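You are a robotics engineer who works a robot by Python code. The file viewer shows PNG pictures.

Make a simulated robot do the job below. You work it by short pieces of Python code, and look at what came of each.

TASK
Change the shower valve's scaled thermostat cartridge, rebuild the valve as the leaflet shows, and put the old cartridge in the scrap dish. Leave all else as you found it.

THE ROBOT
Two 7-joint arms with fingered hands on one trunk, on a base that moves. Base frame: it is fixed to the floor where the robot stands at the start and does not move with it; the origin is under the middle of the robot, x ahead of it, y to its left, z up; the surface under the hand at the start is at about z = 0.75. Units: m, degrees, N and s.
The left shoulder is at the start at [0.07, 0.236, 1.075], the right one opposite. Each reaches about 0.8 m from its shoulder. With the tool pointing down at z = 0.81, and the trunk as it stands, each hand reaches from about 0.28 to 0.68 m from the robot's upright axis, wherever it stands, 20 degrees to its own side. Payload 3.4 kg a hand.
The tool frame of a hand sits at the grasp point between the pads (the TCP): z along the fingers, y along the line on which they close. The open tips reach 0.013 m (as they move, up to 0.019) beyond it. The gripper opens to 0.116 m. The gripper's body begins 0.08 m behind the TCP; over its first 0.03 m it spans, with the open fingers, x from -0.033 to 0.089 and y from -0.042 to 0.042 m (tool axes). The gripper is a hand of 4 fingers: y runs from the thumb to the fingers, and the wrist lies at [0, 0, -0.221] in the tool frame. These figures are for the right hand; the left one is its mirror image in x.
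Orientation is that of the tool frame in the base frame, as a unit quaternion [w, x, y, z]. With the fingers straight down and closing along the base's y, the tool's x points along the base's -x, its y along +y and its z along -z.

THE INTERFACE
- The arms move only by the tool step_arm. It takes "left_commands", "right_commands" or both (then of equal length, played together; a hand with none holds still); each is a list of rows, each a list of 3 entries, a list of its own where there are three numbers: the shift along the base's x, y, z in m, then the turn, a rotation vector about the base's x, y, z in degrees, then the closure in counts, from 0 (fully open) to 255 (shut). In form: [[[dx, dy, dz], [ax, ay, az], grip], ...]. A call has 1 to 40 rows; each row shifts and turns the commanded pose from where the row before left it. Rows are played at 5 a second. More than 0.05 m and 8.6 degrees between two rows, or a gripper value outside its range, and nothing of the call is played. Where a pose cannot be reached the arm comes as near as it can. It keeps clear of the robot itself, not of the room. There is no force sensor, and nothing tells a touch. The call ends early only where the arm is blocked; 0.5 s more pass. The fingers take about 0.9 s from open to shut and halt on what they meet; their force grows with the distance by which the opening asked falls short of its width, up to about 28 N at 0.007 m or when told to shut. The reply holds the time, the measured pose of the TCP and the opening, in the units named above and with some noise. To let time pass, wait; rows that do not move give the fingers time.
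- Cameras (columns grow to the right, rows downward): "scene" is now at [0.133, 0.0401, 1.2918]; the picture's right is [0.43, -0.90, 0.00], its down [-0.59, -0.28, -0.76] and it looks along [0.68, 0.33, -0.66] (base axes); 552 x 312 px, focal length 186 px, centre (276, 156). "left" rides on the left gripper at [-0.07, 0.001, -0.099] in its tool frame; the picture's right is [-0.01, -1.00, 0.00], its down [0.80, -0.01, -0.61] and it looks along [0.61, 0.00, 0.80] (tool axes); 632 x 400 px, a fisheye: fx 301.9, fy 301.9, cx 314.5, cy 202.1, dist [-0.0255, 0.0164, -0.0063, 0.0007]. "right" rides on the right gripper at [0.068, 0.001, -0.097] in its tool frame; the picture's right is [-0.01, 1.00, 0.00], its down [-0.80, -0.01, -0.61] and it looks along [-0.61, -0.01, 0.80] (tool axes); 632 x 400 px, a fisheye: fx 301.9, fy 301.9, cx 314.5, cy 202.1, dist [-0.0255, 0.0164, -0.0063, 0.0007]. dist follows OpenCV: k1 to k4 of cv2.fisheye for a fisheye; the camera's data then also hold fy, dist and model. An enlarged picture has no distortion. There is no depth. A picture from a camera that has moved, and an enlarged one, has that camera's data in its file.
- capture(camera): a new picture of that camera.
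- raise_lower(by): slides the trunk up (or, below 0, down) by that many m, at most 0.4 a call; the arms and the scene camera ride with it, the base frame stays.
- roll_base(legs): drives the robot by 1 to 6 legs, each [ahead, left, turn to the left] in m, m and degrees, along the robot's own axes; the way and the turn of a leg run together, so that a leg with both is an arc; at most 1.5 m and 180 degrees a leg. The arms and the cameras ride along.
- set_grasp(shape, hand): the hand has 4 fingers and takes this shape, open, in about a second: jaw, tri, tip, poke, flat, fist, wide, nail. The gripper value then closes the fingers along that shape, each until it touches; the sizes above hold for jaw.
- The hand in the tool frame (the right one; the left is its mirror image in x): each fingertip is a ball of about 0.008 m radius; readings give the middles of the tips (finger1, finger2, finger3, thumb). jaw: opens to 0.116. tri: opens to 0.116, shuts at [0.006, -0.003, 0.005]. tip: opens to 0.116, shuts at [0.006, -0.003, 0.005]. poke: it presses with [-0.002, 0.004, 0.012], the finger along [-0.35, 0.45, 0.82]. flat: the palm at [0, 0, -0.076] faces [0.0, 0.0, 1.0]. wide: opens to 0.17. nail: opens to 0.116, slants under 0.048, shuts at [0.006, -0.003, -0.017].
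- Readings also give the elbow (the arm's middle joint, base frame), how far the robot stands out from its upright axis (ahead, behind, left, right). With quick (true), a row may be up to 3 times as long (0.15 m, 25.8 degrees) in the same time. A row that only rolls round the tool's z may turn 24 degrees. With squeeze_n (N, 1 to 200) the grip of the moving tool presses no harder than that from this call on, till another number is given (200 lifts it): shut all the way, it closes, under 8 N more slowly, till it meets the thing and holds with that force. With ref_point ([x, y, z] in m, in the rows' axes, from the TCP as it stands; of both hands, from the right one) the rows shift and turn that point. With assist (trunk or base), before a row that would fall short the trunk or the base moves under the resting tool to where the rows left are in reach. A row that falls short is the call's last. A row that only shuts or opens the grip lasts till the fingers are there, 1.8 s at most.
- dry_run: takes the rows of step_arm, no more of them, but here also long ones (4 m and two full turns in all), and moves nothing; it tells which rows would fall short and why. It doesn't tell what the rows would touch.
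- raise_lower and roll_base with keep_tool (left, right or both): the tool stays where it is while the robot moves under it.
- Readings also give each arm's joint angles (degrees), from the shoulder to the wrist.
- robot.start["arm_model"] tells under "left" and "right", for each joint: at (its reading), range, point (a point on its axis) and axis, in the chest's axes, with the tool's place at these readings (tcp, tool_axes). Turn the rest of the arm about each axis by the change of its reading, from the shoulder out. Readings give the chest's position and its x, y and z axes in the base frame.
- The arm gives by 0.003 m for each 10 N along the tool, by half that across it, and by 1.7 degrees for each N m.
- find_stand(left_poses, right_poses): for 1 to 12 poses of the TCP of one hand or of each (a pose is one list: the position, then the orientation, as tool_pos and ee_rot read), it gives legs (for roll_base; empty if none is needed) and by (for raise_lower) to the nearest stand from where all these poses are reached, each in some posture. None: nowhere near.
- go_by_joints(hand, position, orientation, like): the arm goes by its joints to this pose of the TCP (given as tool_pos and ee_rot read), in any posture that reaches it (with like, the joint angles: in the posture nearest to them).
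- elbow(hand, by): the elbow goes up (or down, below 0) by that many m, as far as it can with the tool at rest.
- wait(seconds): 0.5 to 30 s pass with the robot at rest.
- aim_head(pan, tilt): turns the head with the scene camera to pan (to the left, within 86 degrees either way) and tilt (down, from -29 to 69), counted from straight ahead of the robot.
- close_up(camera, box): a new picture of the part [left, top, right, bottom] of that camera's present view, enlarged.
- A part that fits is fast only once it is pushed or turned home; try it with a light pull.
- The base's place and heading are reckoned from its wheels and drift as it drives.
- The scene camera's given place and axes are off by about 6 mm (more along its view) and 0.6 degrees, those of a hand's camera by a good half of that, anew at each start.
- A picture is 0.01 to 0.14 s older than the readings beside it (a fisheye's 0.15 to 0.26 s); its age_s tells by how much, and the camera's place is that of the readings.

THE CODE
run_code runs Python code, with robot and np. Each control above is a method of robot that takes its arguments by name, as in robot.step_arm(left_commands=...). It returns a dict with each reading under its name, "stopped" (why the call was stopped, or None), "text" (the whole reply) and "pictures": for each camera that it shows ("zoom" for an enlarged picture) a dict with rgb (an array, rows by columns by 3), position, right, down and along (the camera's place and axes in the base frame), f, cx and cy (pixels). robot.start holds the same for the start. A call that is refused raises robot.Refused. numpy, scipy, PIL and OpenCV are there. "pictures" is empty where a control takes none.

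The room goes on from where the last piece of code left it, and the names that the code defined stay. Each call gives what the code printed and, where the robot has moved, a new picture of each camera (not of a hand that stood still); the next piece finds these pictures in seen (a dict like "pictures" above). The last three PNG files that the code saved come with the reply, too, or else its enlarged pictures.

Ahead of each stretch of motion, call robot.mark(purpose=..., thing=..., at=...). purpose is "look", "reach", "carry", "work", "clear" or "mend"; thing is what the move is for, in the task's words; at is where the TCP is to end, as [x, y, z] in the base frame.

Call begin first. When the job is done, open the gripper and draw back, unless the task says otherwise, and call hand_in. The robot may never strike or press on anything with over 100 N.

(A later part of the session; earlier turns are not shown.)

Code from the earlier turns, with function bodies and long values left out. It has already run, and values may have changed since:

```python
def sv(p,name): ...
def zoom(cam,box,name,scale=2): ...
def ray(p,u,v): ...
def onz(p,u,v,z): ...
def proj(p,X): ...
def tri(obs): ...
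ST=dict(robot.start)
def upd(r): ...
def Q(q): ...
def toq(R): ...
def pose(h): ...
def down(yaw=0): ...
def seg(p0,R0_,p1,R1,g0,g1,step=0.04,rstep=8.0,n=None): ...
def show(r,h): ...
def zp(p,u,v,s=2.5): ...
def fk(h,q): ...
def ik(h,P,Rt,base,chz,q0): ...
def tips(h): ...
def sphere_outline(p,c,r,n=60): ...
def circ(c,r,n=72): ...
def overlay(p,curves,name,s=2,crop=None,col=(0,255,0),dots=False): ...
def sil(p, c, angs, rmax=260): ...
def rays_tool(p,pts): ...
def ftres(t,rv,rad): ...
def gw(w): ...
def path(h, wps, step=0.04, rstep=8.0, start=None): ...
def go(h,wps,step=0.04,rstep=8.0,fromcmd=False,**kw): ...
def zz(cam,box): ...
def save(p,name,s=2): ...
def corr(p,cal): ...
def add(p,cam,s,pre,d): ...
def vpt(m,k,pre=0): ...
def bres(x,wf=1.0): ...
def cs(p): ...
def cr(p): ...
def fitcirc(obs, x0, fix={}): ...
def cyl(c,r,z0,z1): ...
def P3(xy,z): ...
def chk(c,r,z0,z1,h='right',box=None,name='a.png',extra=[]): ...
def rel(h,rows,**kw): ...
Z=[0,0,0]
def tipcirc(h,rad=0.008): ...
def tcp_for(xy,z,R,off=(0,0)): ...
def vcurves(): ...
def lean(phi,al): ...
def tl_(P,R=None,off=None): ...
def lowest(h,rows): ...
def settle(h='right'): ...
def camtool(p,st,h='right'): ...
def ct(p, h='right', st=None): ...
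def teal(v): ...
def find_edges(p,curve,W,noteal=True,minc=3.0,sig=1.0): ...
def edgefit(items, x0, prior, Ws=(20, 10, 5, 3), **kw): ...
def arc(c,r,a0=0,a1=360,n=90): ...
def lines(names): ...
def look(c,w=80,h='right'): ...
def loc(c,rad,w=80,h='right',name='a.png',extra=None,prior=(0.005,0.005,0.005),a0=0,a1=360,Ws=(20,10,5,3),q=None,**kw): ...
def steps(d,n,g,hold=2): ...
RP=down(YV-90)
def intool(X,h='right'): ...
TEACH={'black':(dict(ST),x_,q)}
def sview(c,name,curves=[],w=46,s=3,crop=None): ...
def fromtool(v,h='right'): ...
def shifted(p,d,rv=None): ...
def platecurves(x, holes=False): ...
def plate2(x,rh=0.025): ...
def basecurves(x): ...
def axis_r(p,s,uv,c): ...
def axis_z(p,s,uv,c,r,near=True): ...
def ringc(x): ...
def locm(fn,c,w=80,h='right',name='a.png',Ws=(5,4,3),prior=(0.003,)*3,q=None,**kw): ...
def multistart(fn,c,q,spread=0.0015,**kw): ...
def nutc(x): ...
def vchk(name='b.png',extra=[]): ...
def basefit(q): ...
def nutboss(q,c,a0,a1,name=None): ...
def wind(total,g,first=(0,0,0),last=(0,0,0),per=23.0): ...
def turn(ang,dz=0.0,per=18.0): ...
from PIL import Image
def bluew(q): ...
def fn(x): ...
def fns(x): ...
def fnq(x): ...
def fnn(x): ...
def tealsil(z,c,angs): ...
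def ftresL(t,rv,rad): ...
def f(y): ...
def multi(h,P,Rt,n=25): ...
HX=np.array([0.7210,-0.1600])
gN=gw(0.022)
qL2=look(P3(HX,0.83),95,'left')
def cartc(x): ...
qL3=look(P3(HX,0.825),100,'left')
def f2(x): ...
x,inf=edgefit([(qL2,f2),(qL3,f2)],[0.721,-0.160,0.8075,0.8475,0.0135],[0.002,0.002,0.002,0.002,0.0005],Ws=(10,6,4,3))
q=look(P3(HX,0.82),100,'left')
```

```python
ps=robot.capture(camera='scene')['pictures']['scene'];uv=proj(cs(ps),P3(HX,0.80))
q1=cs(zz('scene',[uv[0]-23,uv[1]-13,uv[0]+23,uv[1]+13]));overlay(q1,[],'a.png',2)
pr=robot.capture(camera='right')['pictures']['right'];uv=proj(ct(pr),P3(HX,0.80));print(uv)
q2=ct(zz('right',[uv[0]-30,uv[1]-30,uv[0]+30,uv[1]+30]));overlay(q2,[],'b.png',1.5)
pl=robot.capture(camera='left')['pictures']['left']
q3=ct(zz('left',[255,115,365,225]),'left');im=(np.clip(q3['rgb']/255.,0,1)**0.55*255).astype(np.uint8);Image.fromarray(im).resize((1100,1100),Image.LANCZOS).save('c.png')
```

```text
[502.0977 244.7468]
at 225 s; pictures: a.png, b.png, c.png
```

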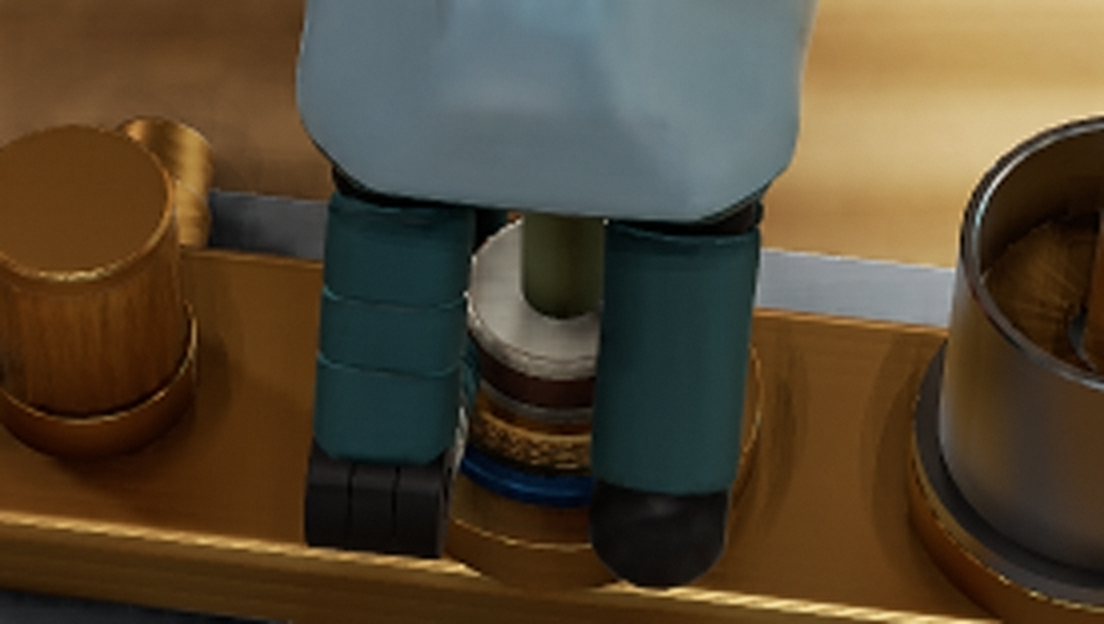

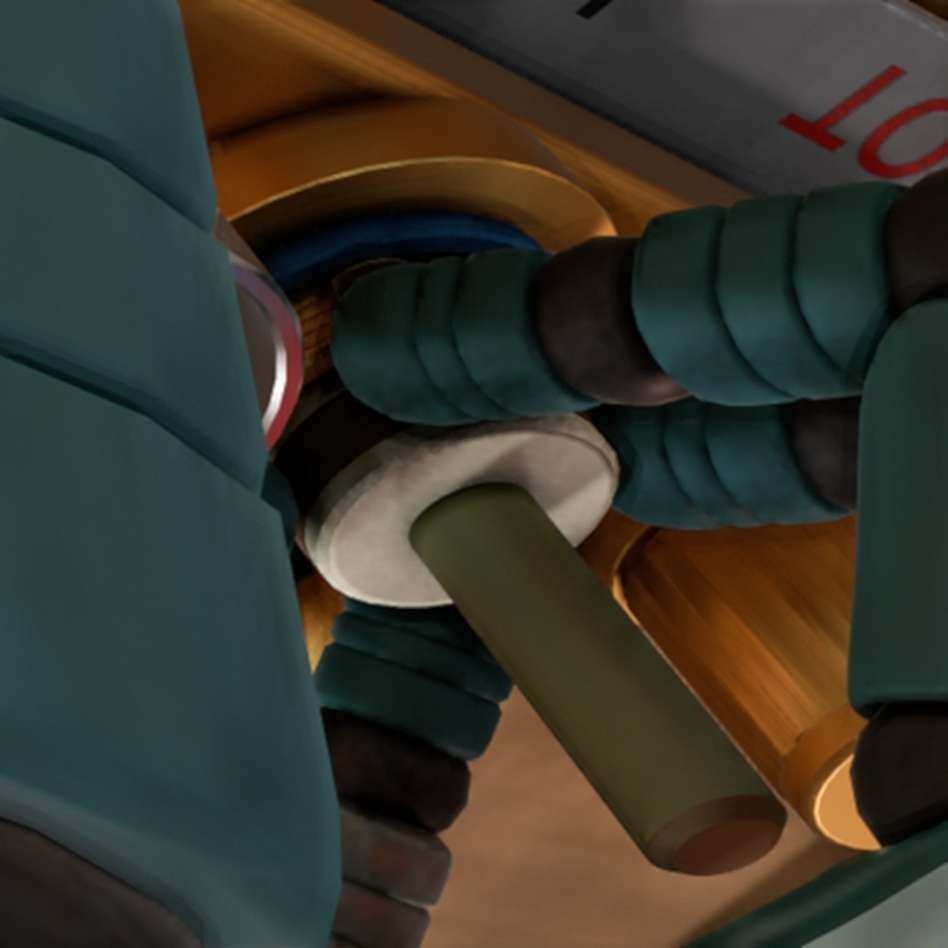

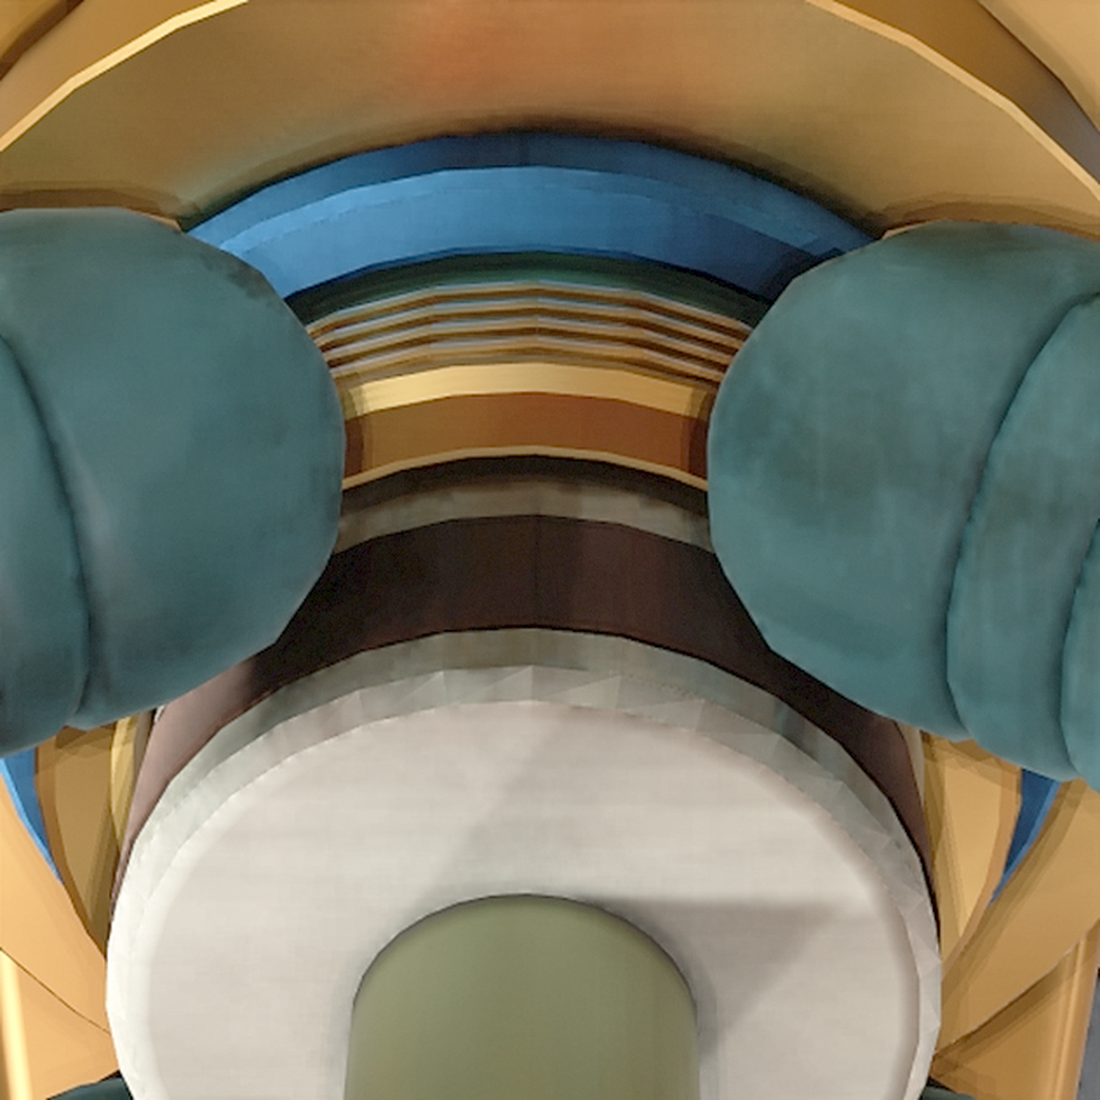

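```python
robot.mark(purpose='mend',thing='old cartridge',at=[0.7213,-0.160,0.791])
r=rel('left',[[[0,0,-0.0025],Z,255],[Z,Z,gw(0.018)],[Z,Z,gw(0.018)],[Z,Z,255],[Z,Z,255]],squeeze_n=14)
print(ST['left_fingertips']);tipcirc('left')
q3=ct(zz('left',[255,115,365,225]),'left');im=(np.clip(q3['rgb']/255.,0,1)**0.55*255).astype(np.uint8);Image.fromarray(im).resize((1100,1100),Image.LANCZOS).save('c.png')
q2=ct(zz('right',[uv[0]-30,uv[1]-30,uv[0]+30,uv[1]+30]));overlay(q2,[],'b.png',1.5)
```

```text
t 227.8 stopped None left pos [ 0.7219 -0.1599  0.7899] rot [  -0.3    0.  -101.8] w 0.0014
[[-0.0194, 0.0069, -0.0201], [0.0196, 0.0062, -0.0189], [0.0189, -0.007, -0.0193], [-0.0188, -0.0063, -0.0187]]
tips centre [ 0.7228 -0.1599] r 0.0123 res [ 0.1 -0.1  0.1 -0.1] z [0.81   0.8087 0.8092 0.8087]
at 228 s; pictures: scene, left, c.png, b.png
```

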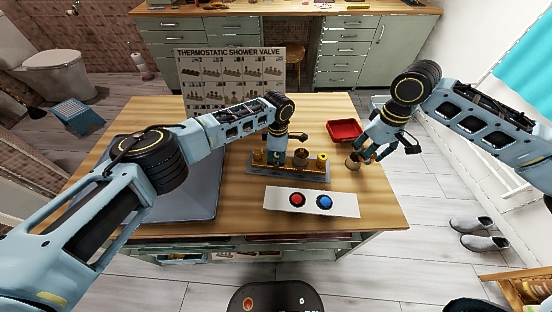

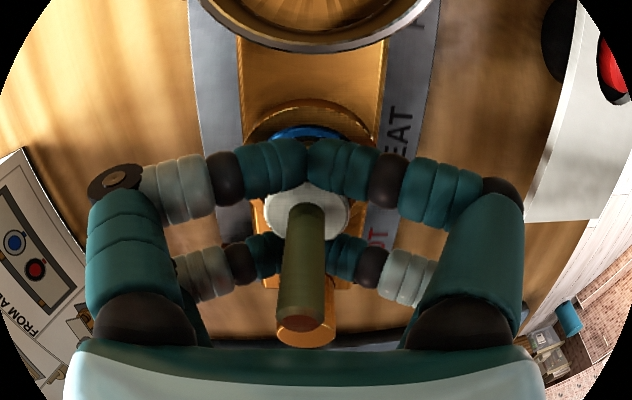

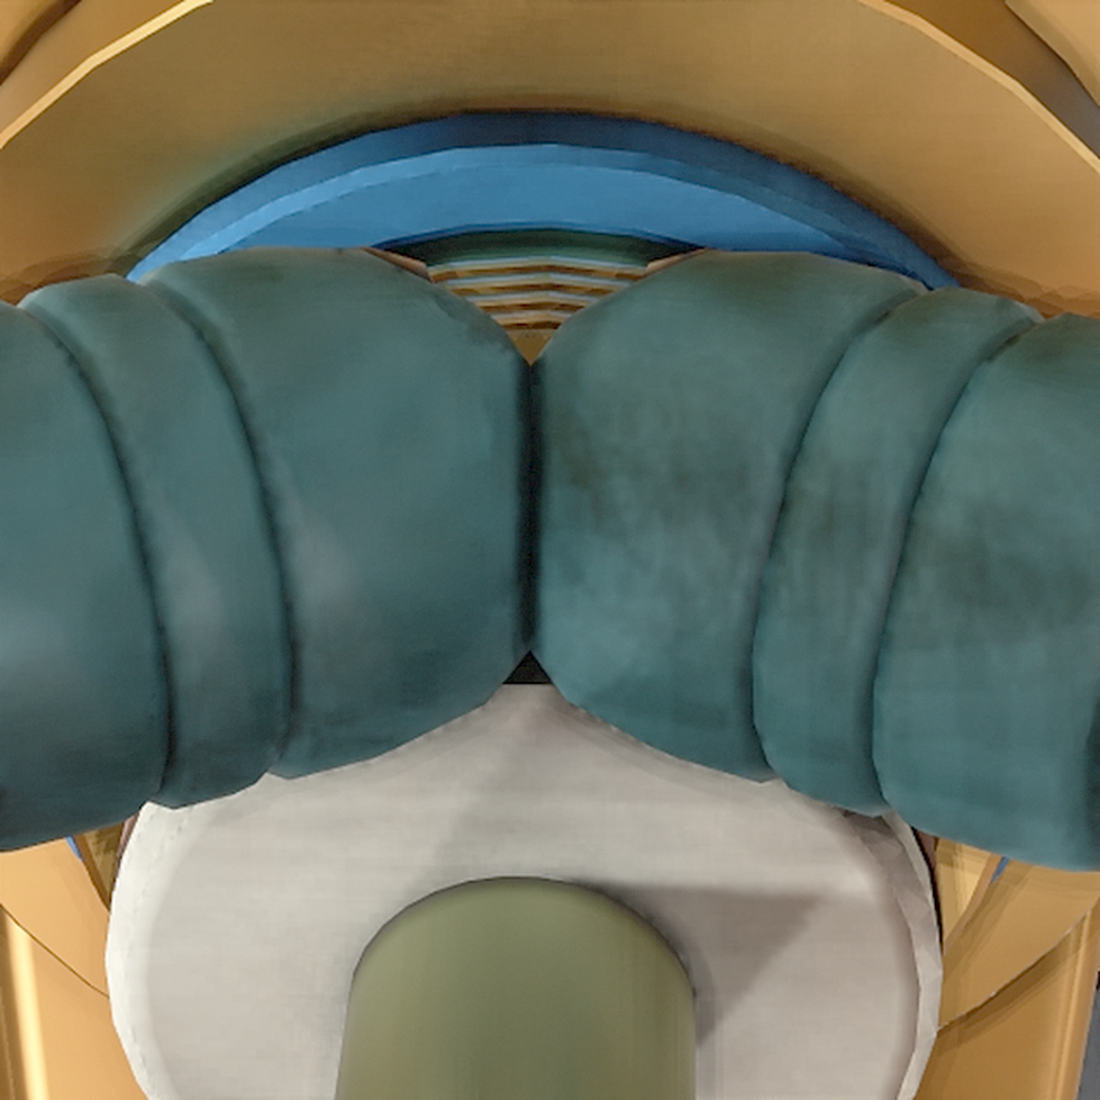

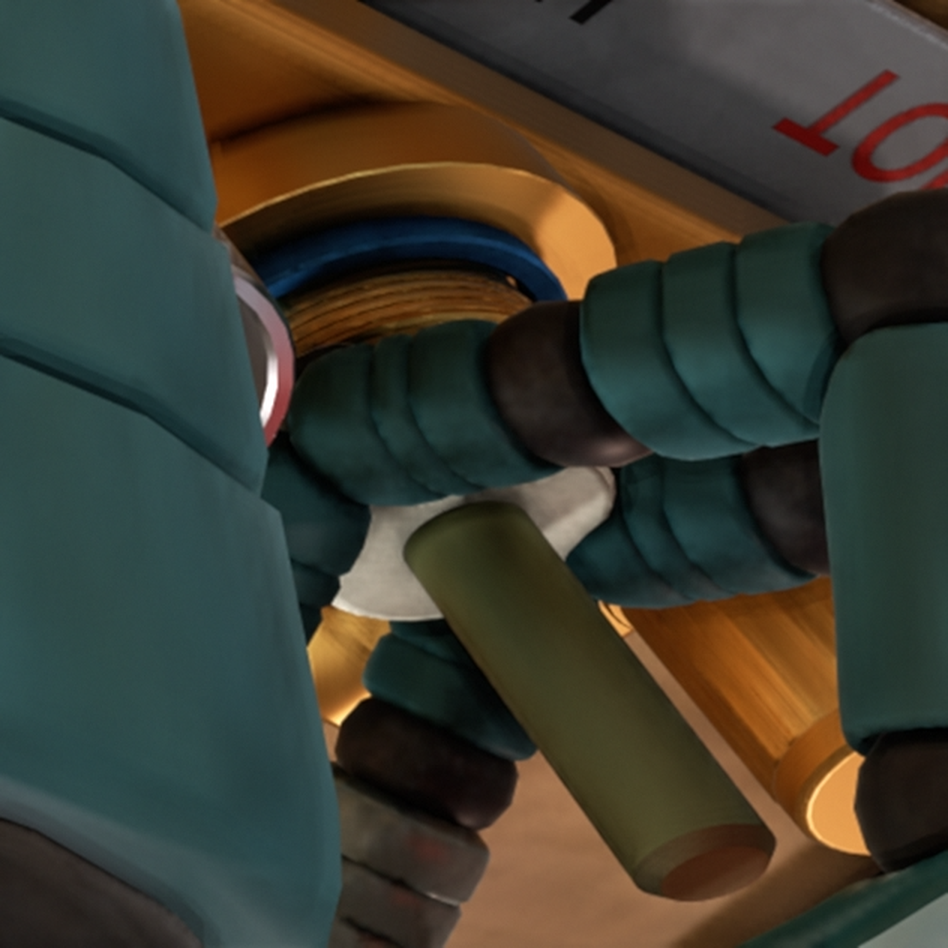

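```python
qa_=look(P3(HX,0.82),100,'left')
robot.mark(purpose='work',thing='old cartridge',at=[0.7213,-0.160,0.80])
r=rel('left',[[[0,0,0.0015],Z,255]]*4+[[Z,Z,255]]*2)
print(ST['left_fingertips']);tipcirc('left')
q=look(P3(HX,0.826),100,'left');Image.fromarray(np.hstack([qa_['rgb'],q['rgb']])).save('a.png')
q2=ct(zz('right',[uv[0]-30,uv[1]-30,uv[0]+30,uv[1]+30]));overlay(q2,[],'b.png',1.5)
```

```text
t 229.1 stopped None left pos [ 0.721  -0.16    0.7964] rot [  -0.3    0.  -101.8] w 0.0
[[-0.0189, 0.0063, -0.0193], [0.0186, 0.0058, -0.019], [0.019, -0.0073, -0.0175], [-0.019, -0.0048, -0.0203]]
tips centre [ 0.7206 -0.1598] r 0.0118 res [ 0.3 -0.3  0.3 -0.3] z [0.8157 0.8153 0.8139 0.8168]
at 229 s; pictures: scene, left, a.png, b.png
```

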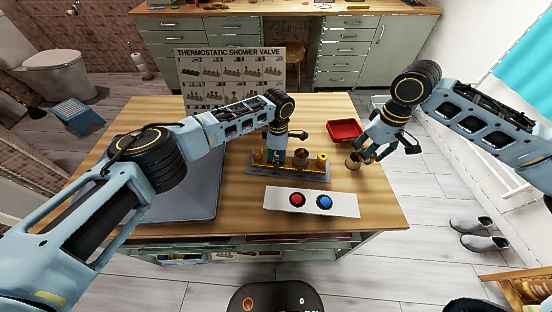

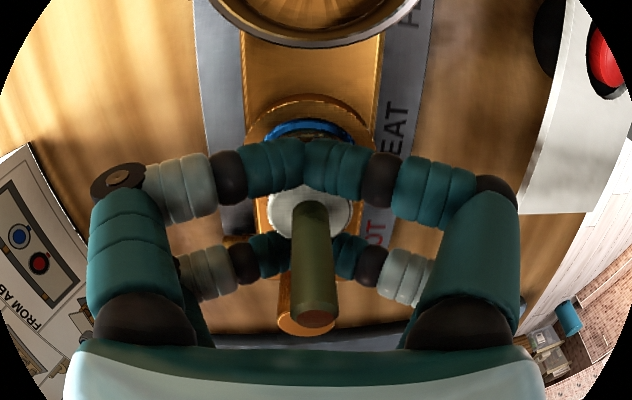

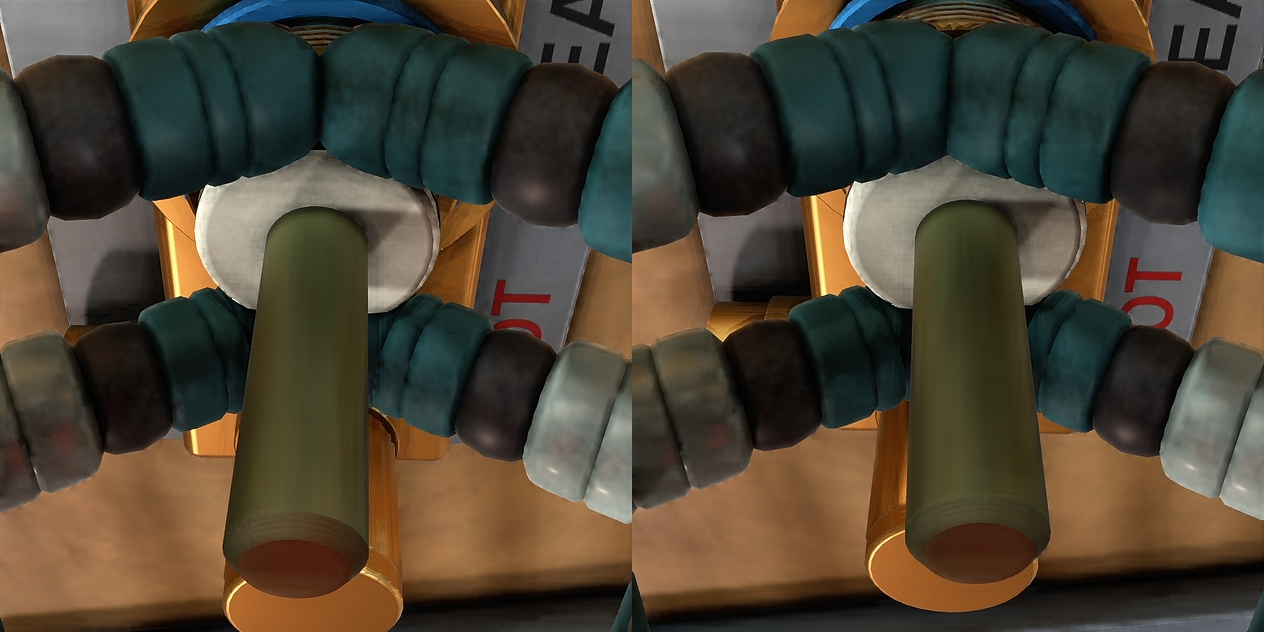

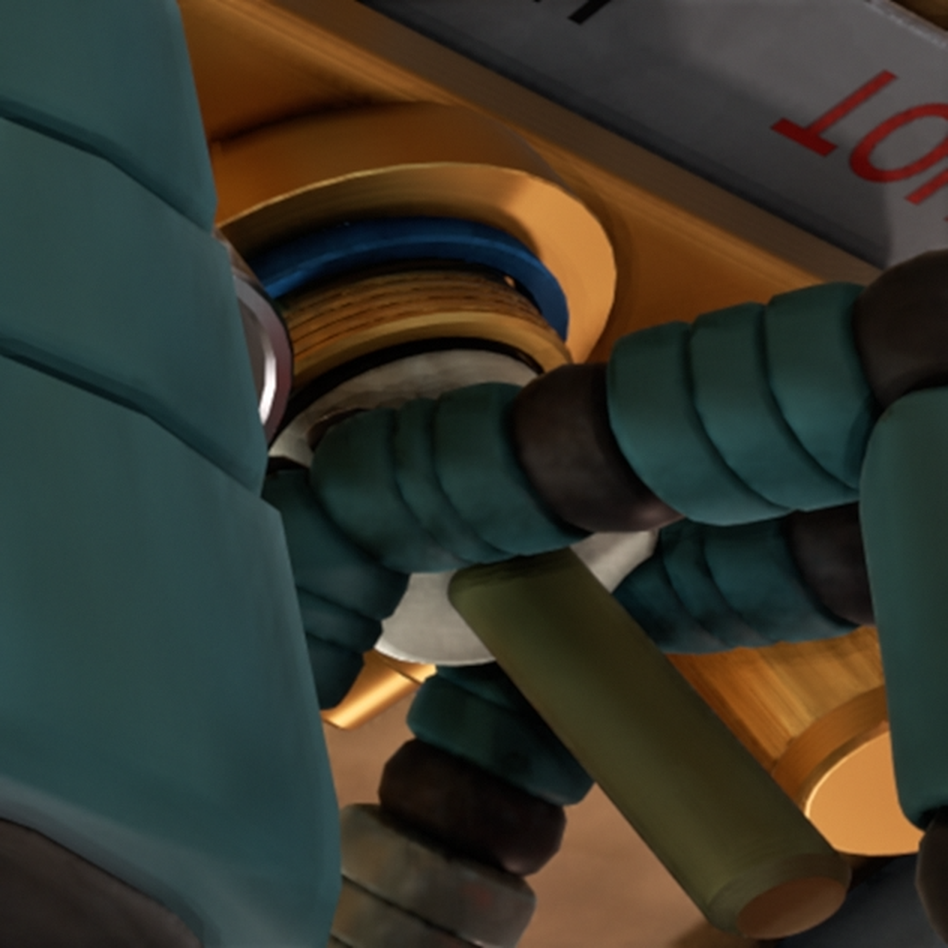

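```python
def handzoom(h='left',box=(235,150,385,350)):
    return ct(zz(h,box),h)
A=handzoom()
r=rel('left',[[[0,0,0.003],Z,255]]*3+[[Z,Z,255]]*2)
B=handzoom();print(ST['left_fingertips'])
r=upd(robot.wait(seconds=1.5));C=handzoom();print(ST['left_fingertips'])
Image.fromarray(np.hstack([A['rgb'],B['rgb'],C['rgb']])).save('a.png')
q2=ct(zz('right',[uv[0]-26,uv[1]-24,uv[0]+34,uv[1]+36]));overlay(q2,[],'b.png',1.5)
```

```text
t 230.3 stopped None left pos [ 0.7205 -0.1601  0.8071] rot [  -0.3    0.  -101.8] w 0.0
[[-0.0186, 0.0051, -0.0191], [0.019, 0.0057, -0.0192], [0.019, -0.0073, -0.0175], [-0.0196, -0.0036, -0.0195]]
[[-0.0186, 0.0051, -0.0191], [0.019, 0.0057, -0.0192], [0.019, -0.0073, -0.0175], [-0.0196, -0.0036, -0.0195]]
at 232 s; pictures: scene, left, a.png, b.png
```

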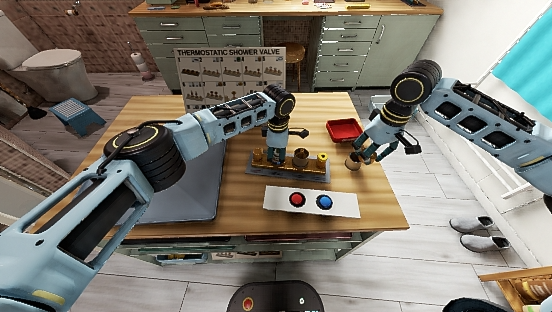

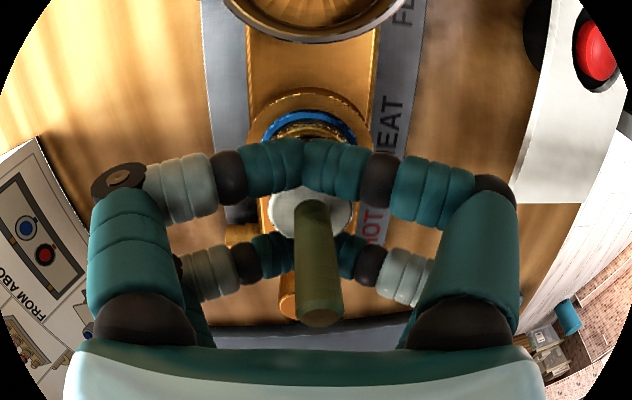

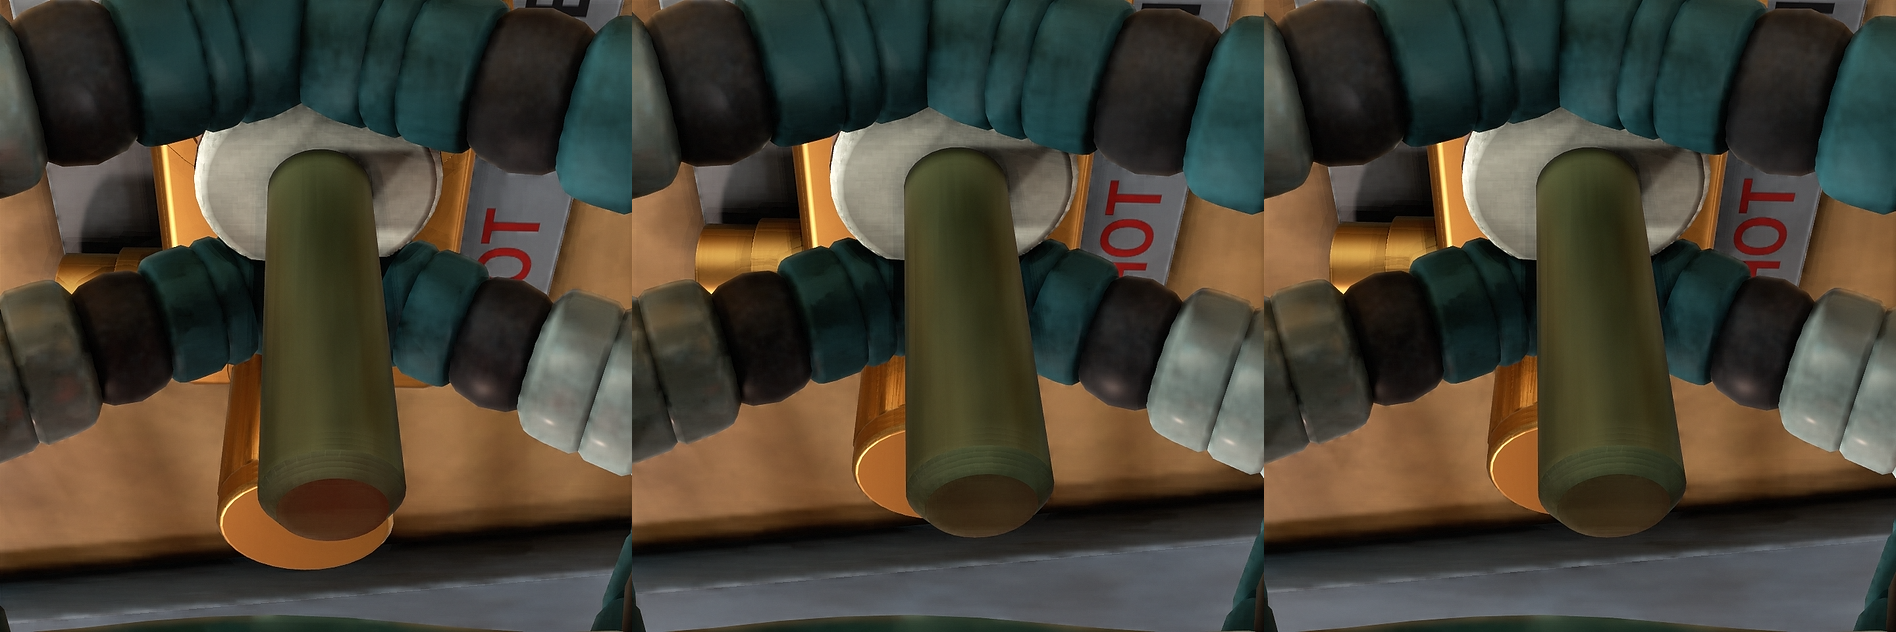

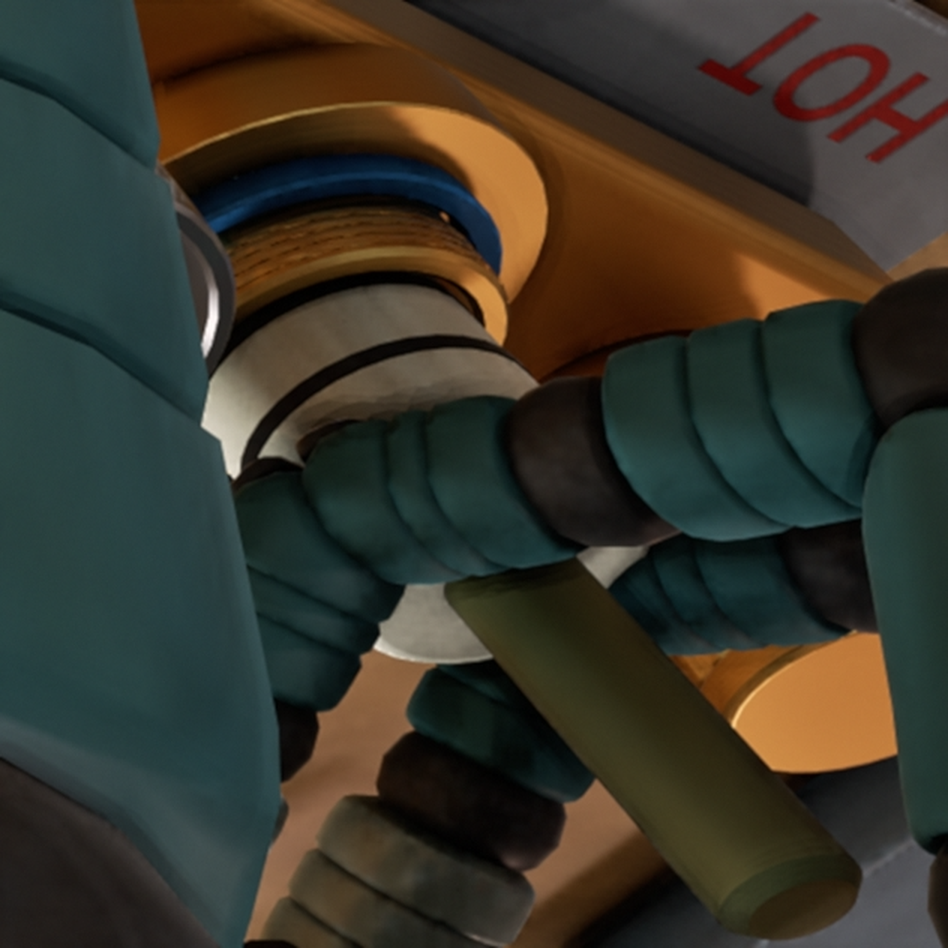

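```python
ps=cs(robot.capture(camera='scene')['pictures']['scene'])
print('tray edge',onz(ps,218,220,0.765),onz(ps,228,133,0.765))
PK_O=np.array([0.615,-0.030])
robot.mark(purpose='carry',thing='old cartridge',at=[*PK_O,0.764])
r=go('left',[([0.7205,-0.160,0.815],RP,255,2),([0.7205,-0.160,0.835],RP,255,2),([0.712,-0.152,0.848],RP,255,1),([0.66,-0.10,0.852],RP,255,3),(P3(PK_O+[0.005,-0.008],0.82),RP,255,3),(P3(PK_O,0.785),RP,255,2),(P3(PK_O,0.770),RP,255,2),(P3(PK_O,0.770),RP,255,2)])
D=handzoom();Image.fromarray(np.hstack([C['rgb'],D['rgb']])).save('a.png')
qs=sview(P3(PK_O,0.775),'b.png',w=30,s=2)
qs2=sview(P3(HX,0.795),'c.png',w=30,s=2)
```

```text
tray edge [0.5256 0.0332 0.765 ] [0.8867 0.0309 0.765 ]
t 235.9 stopped None left pos [ 0.6156 -0.0294  0.769 ] rot [   0.    -0.1 -102.2] w 0.0
   err mm [ 0.6  0.6 -1. ] rows 17 chest [0.1879, -0.1144, 1.1264]
at 236 s; pictures: scene, left, a.png, b.png, c.png
```

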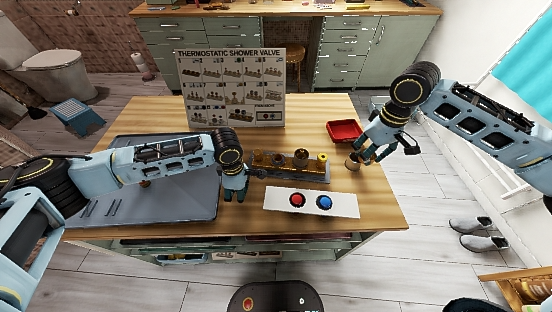

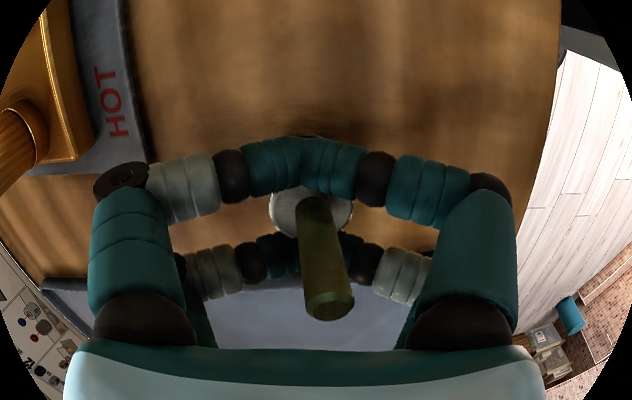

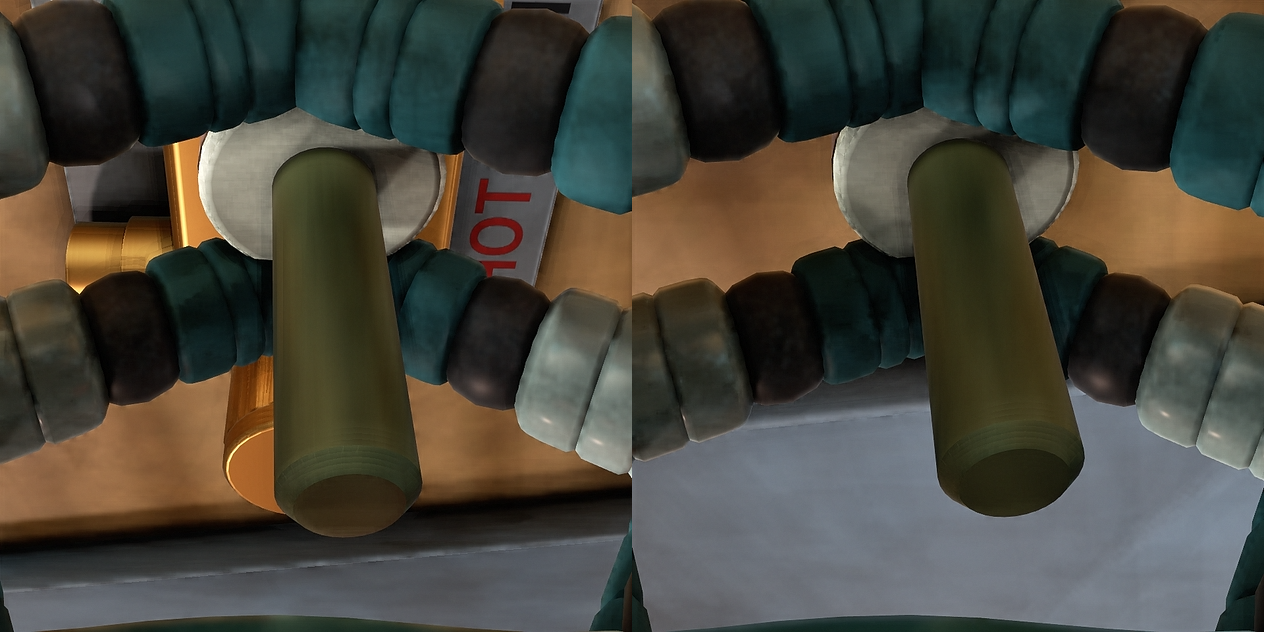

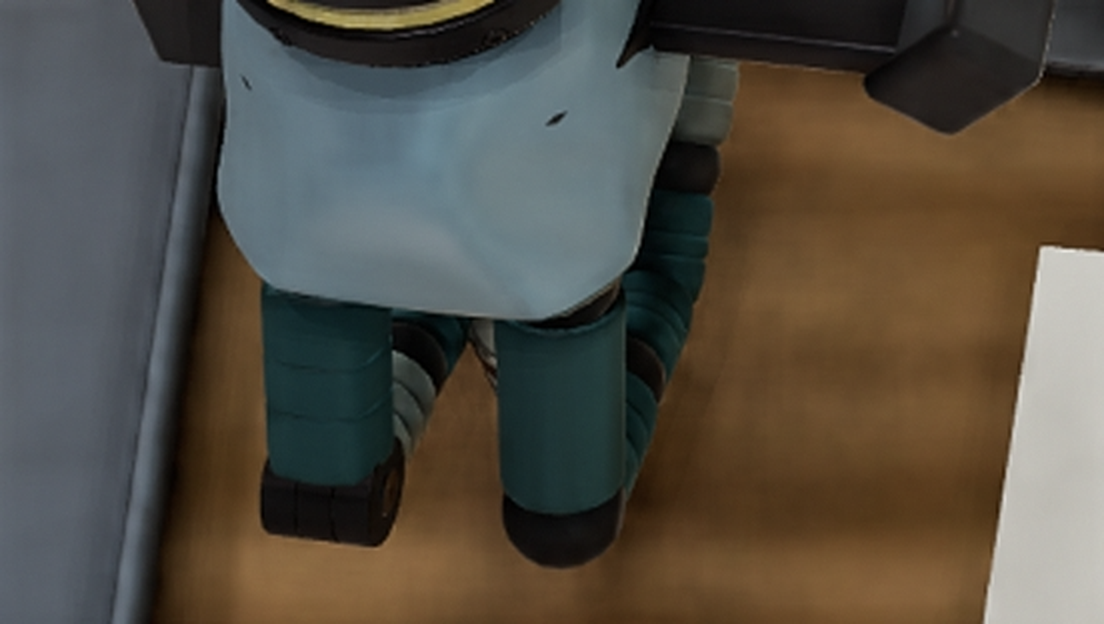

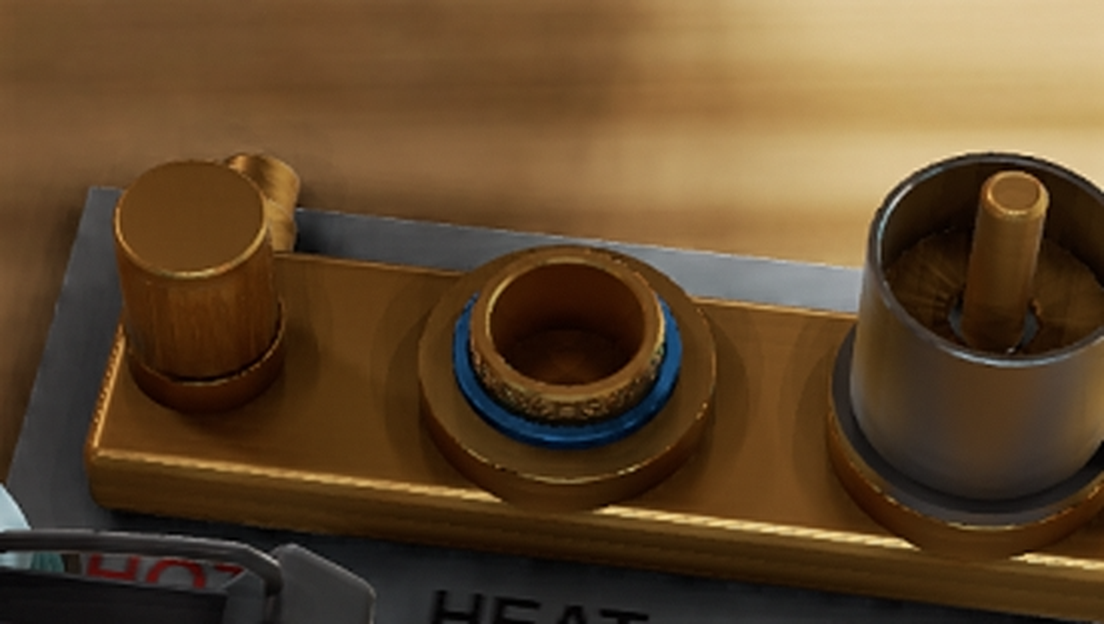

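```python
TEACH['bore']=qs2
r=rel('left',[[[0,0,-0.002],Z,255]]*2+[[Z,Z,255]]*2)
E=handzoom();Image.fromarray(np.hstack([D['rgb'],E['rgb']])).save('a.png')
pr=robot.capture(camera='right')['pictures']['right'];u2=proj(ct(pr),P3(PK_O,0.775));print(u2)
q2=ct(zz('right',[u2[0]-25,u2[1]-25,u2[0]+25,u2[1]+25]));overlay(q2,[arc(P3(pose('left')[0][:2],0.7498),0.015)],'b.png',1.5,dots=True)
```

```text
t 236.7 stopped None left pos [ 0.6163 -0.0275  0.7649] rot [   0.    -0.1 -102.2] w 0.0
[590.5163 186.1546]
at 237 s; pictures: scene, left, a.png, b.png
```

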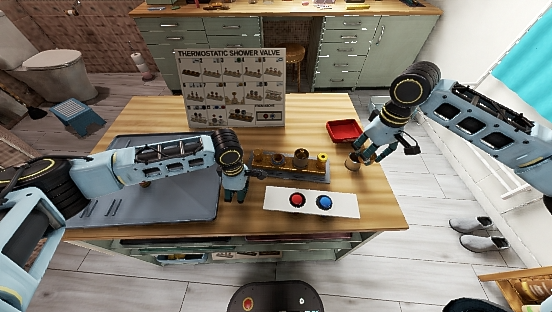

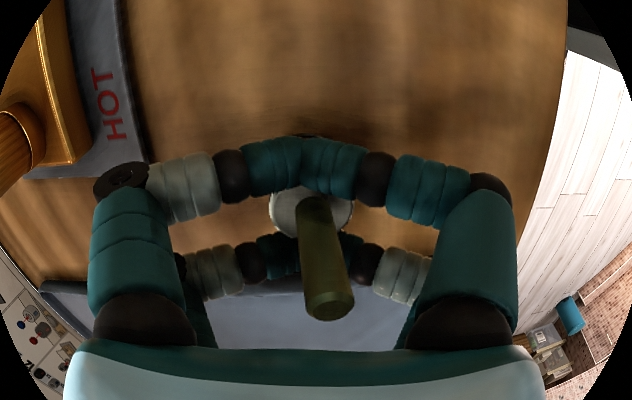

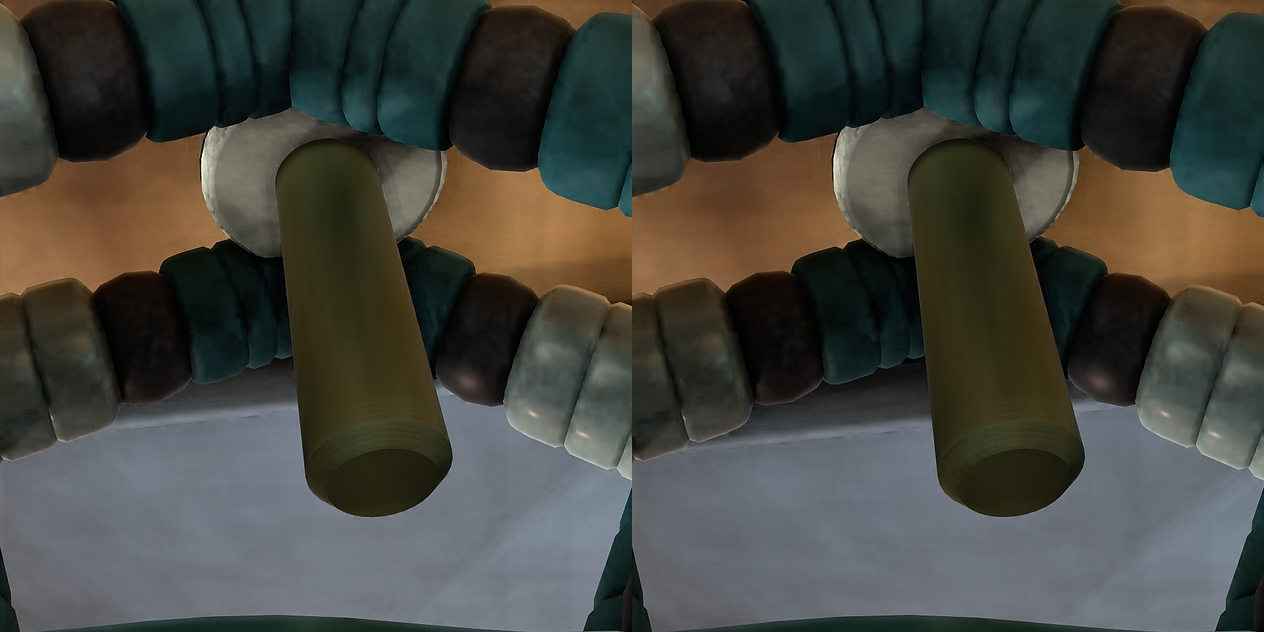

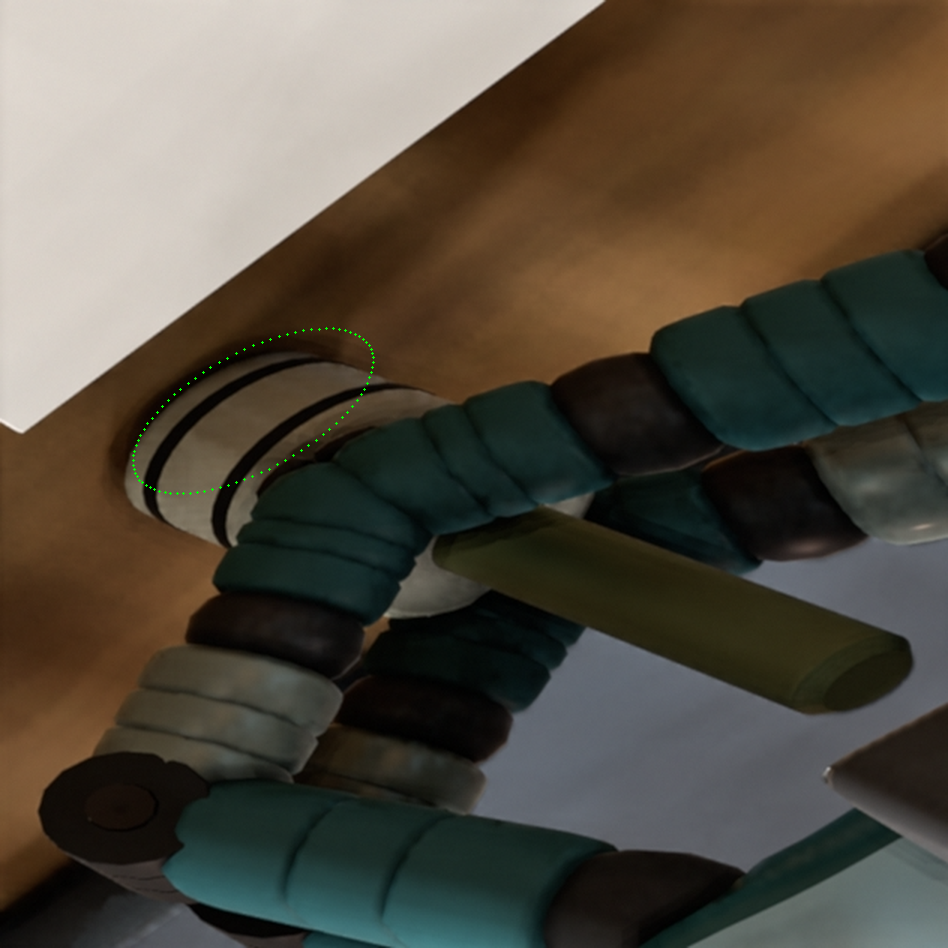

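```python
r=rel('left',[[[0,0,-0.0025],Z,255]]+[[Z,Z,255]]*2)
F=handzoom();Image.fromarray(np.hstack([E['rgb'],F['rgb']])).save('a.png');print(ST['left_fingertips'])
```

```text
t 237.4 stopped None left pos [ 0.6162 -0.0275  0.7644] rot [   0.    -0.3 -102.2] w 0.0
[[-0.0189, 0.0045, -0.018], [0.0187, 0.0027, -0.0194], [0.0196, -0.0063, -0.0183], [-0.0192, -0.0036, -0.019]]
at 237 s; pictures: scene, a.png
```

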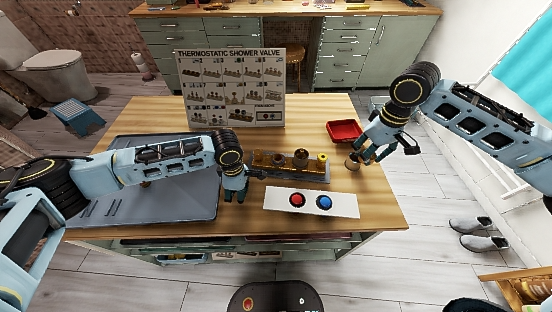

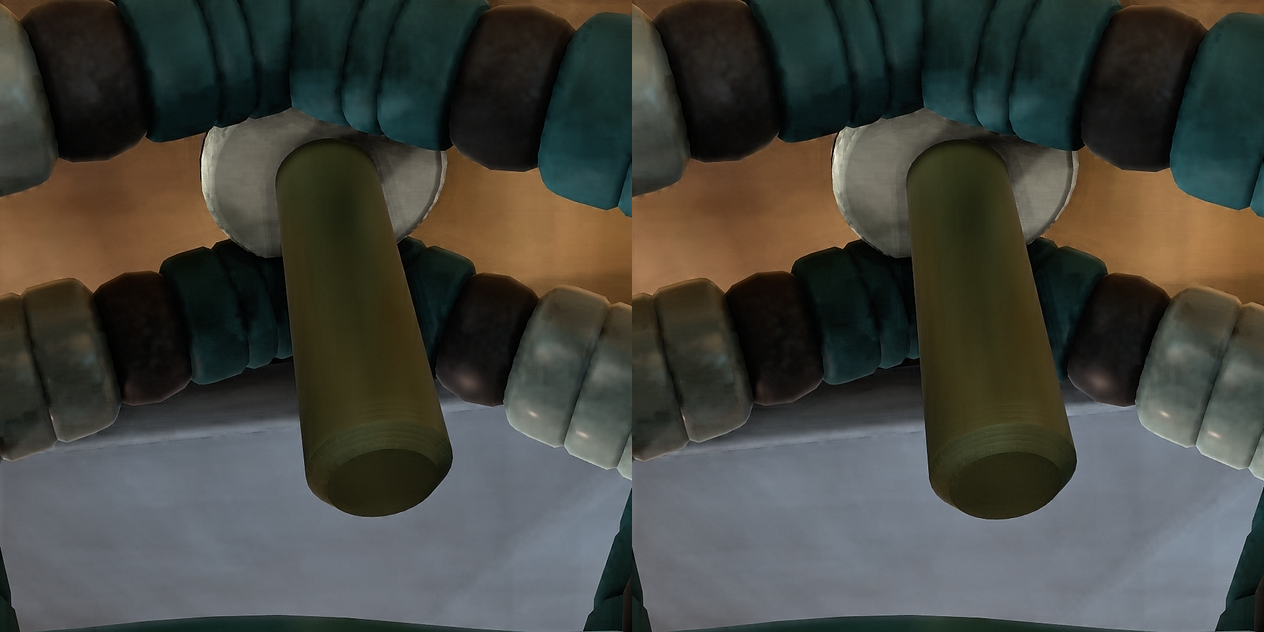

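```python
robot.mark(purpose='clear',thing='old cartridge',at=[0.617,-0.028,0.835])
gO=gw(0.028)
r=rel('left',[[[0,0,0.001],Z,gw(0.012)],[[0.001,0,0.001],Z,gO],[Z,Z,gO],[[0,0,0.015],Z,gO],[[0,0,0.028],Z,gO],[[0,0,0.030],Z,gO],[Z,Z,gO]])
q=look(P3(PK_O,0.80),95,'left');overlay(q,[],'b.png',1.5);qOld=q
NEW=np.array([0.6778,0.298])
robot.mark(purpose='reach',thing='new cartridge',at=[*NEW,0.762])
r=go('left',[([0.622,0.0,0.852],RP,gO,1),([0.672,0.27,0.852],RP,gO,7),(P3(NEW,0.835),RP,gO,2),(P3(NEW,0.835),RP,gO,2)])
def cartn(x): return [arc(x[:3],0.0133,0,360,70),arc([x[0],x[1],x[2]+0.0402],0.0043,0,360,30)]
x,q=locm(cartn,[*NEW,0.784],90,'left',Ws=(25,14,8,5,3),prior=(0.004,0.004,0.002));qNew1=q
print(intool(x,'left')*1000,ST['left_joint angles'])
```

```text
t 239.3 stopped None left pos [ 0.6162 -0.0298  0.8389] rot [   0.    -0.3 -102.2] w 0.0279
t 242.7 stopped None left pos [0.6782 0.2987 0.8345] rot [   0.1    0.  -102.3] w 0.0283
   err mm [ 0.4  0.7 -0.5] rows 12 chest [0.188, -0.1124, 1.1268]
loc [0.6737 0.2925 0.7919] {'n': 68, 'inl': 44, 'med': 0.63}
[-7.0757 -3.0787 42.5941] [74.3, 71.5, -82.6, 88.1, 85.2, -82.0, 6.3]
at 243 s; pictures: scene, left, b.png, a.png
```

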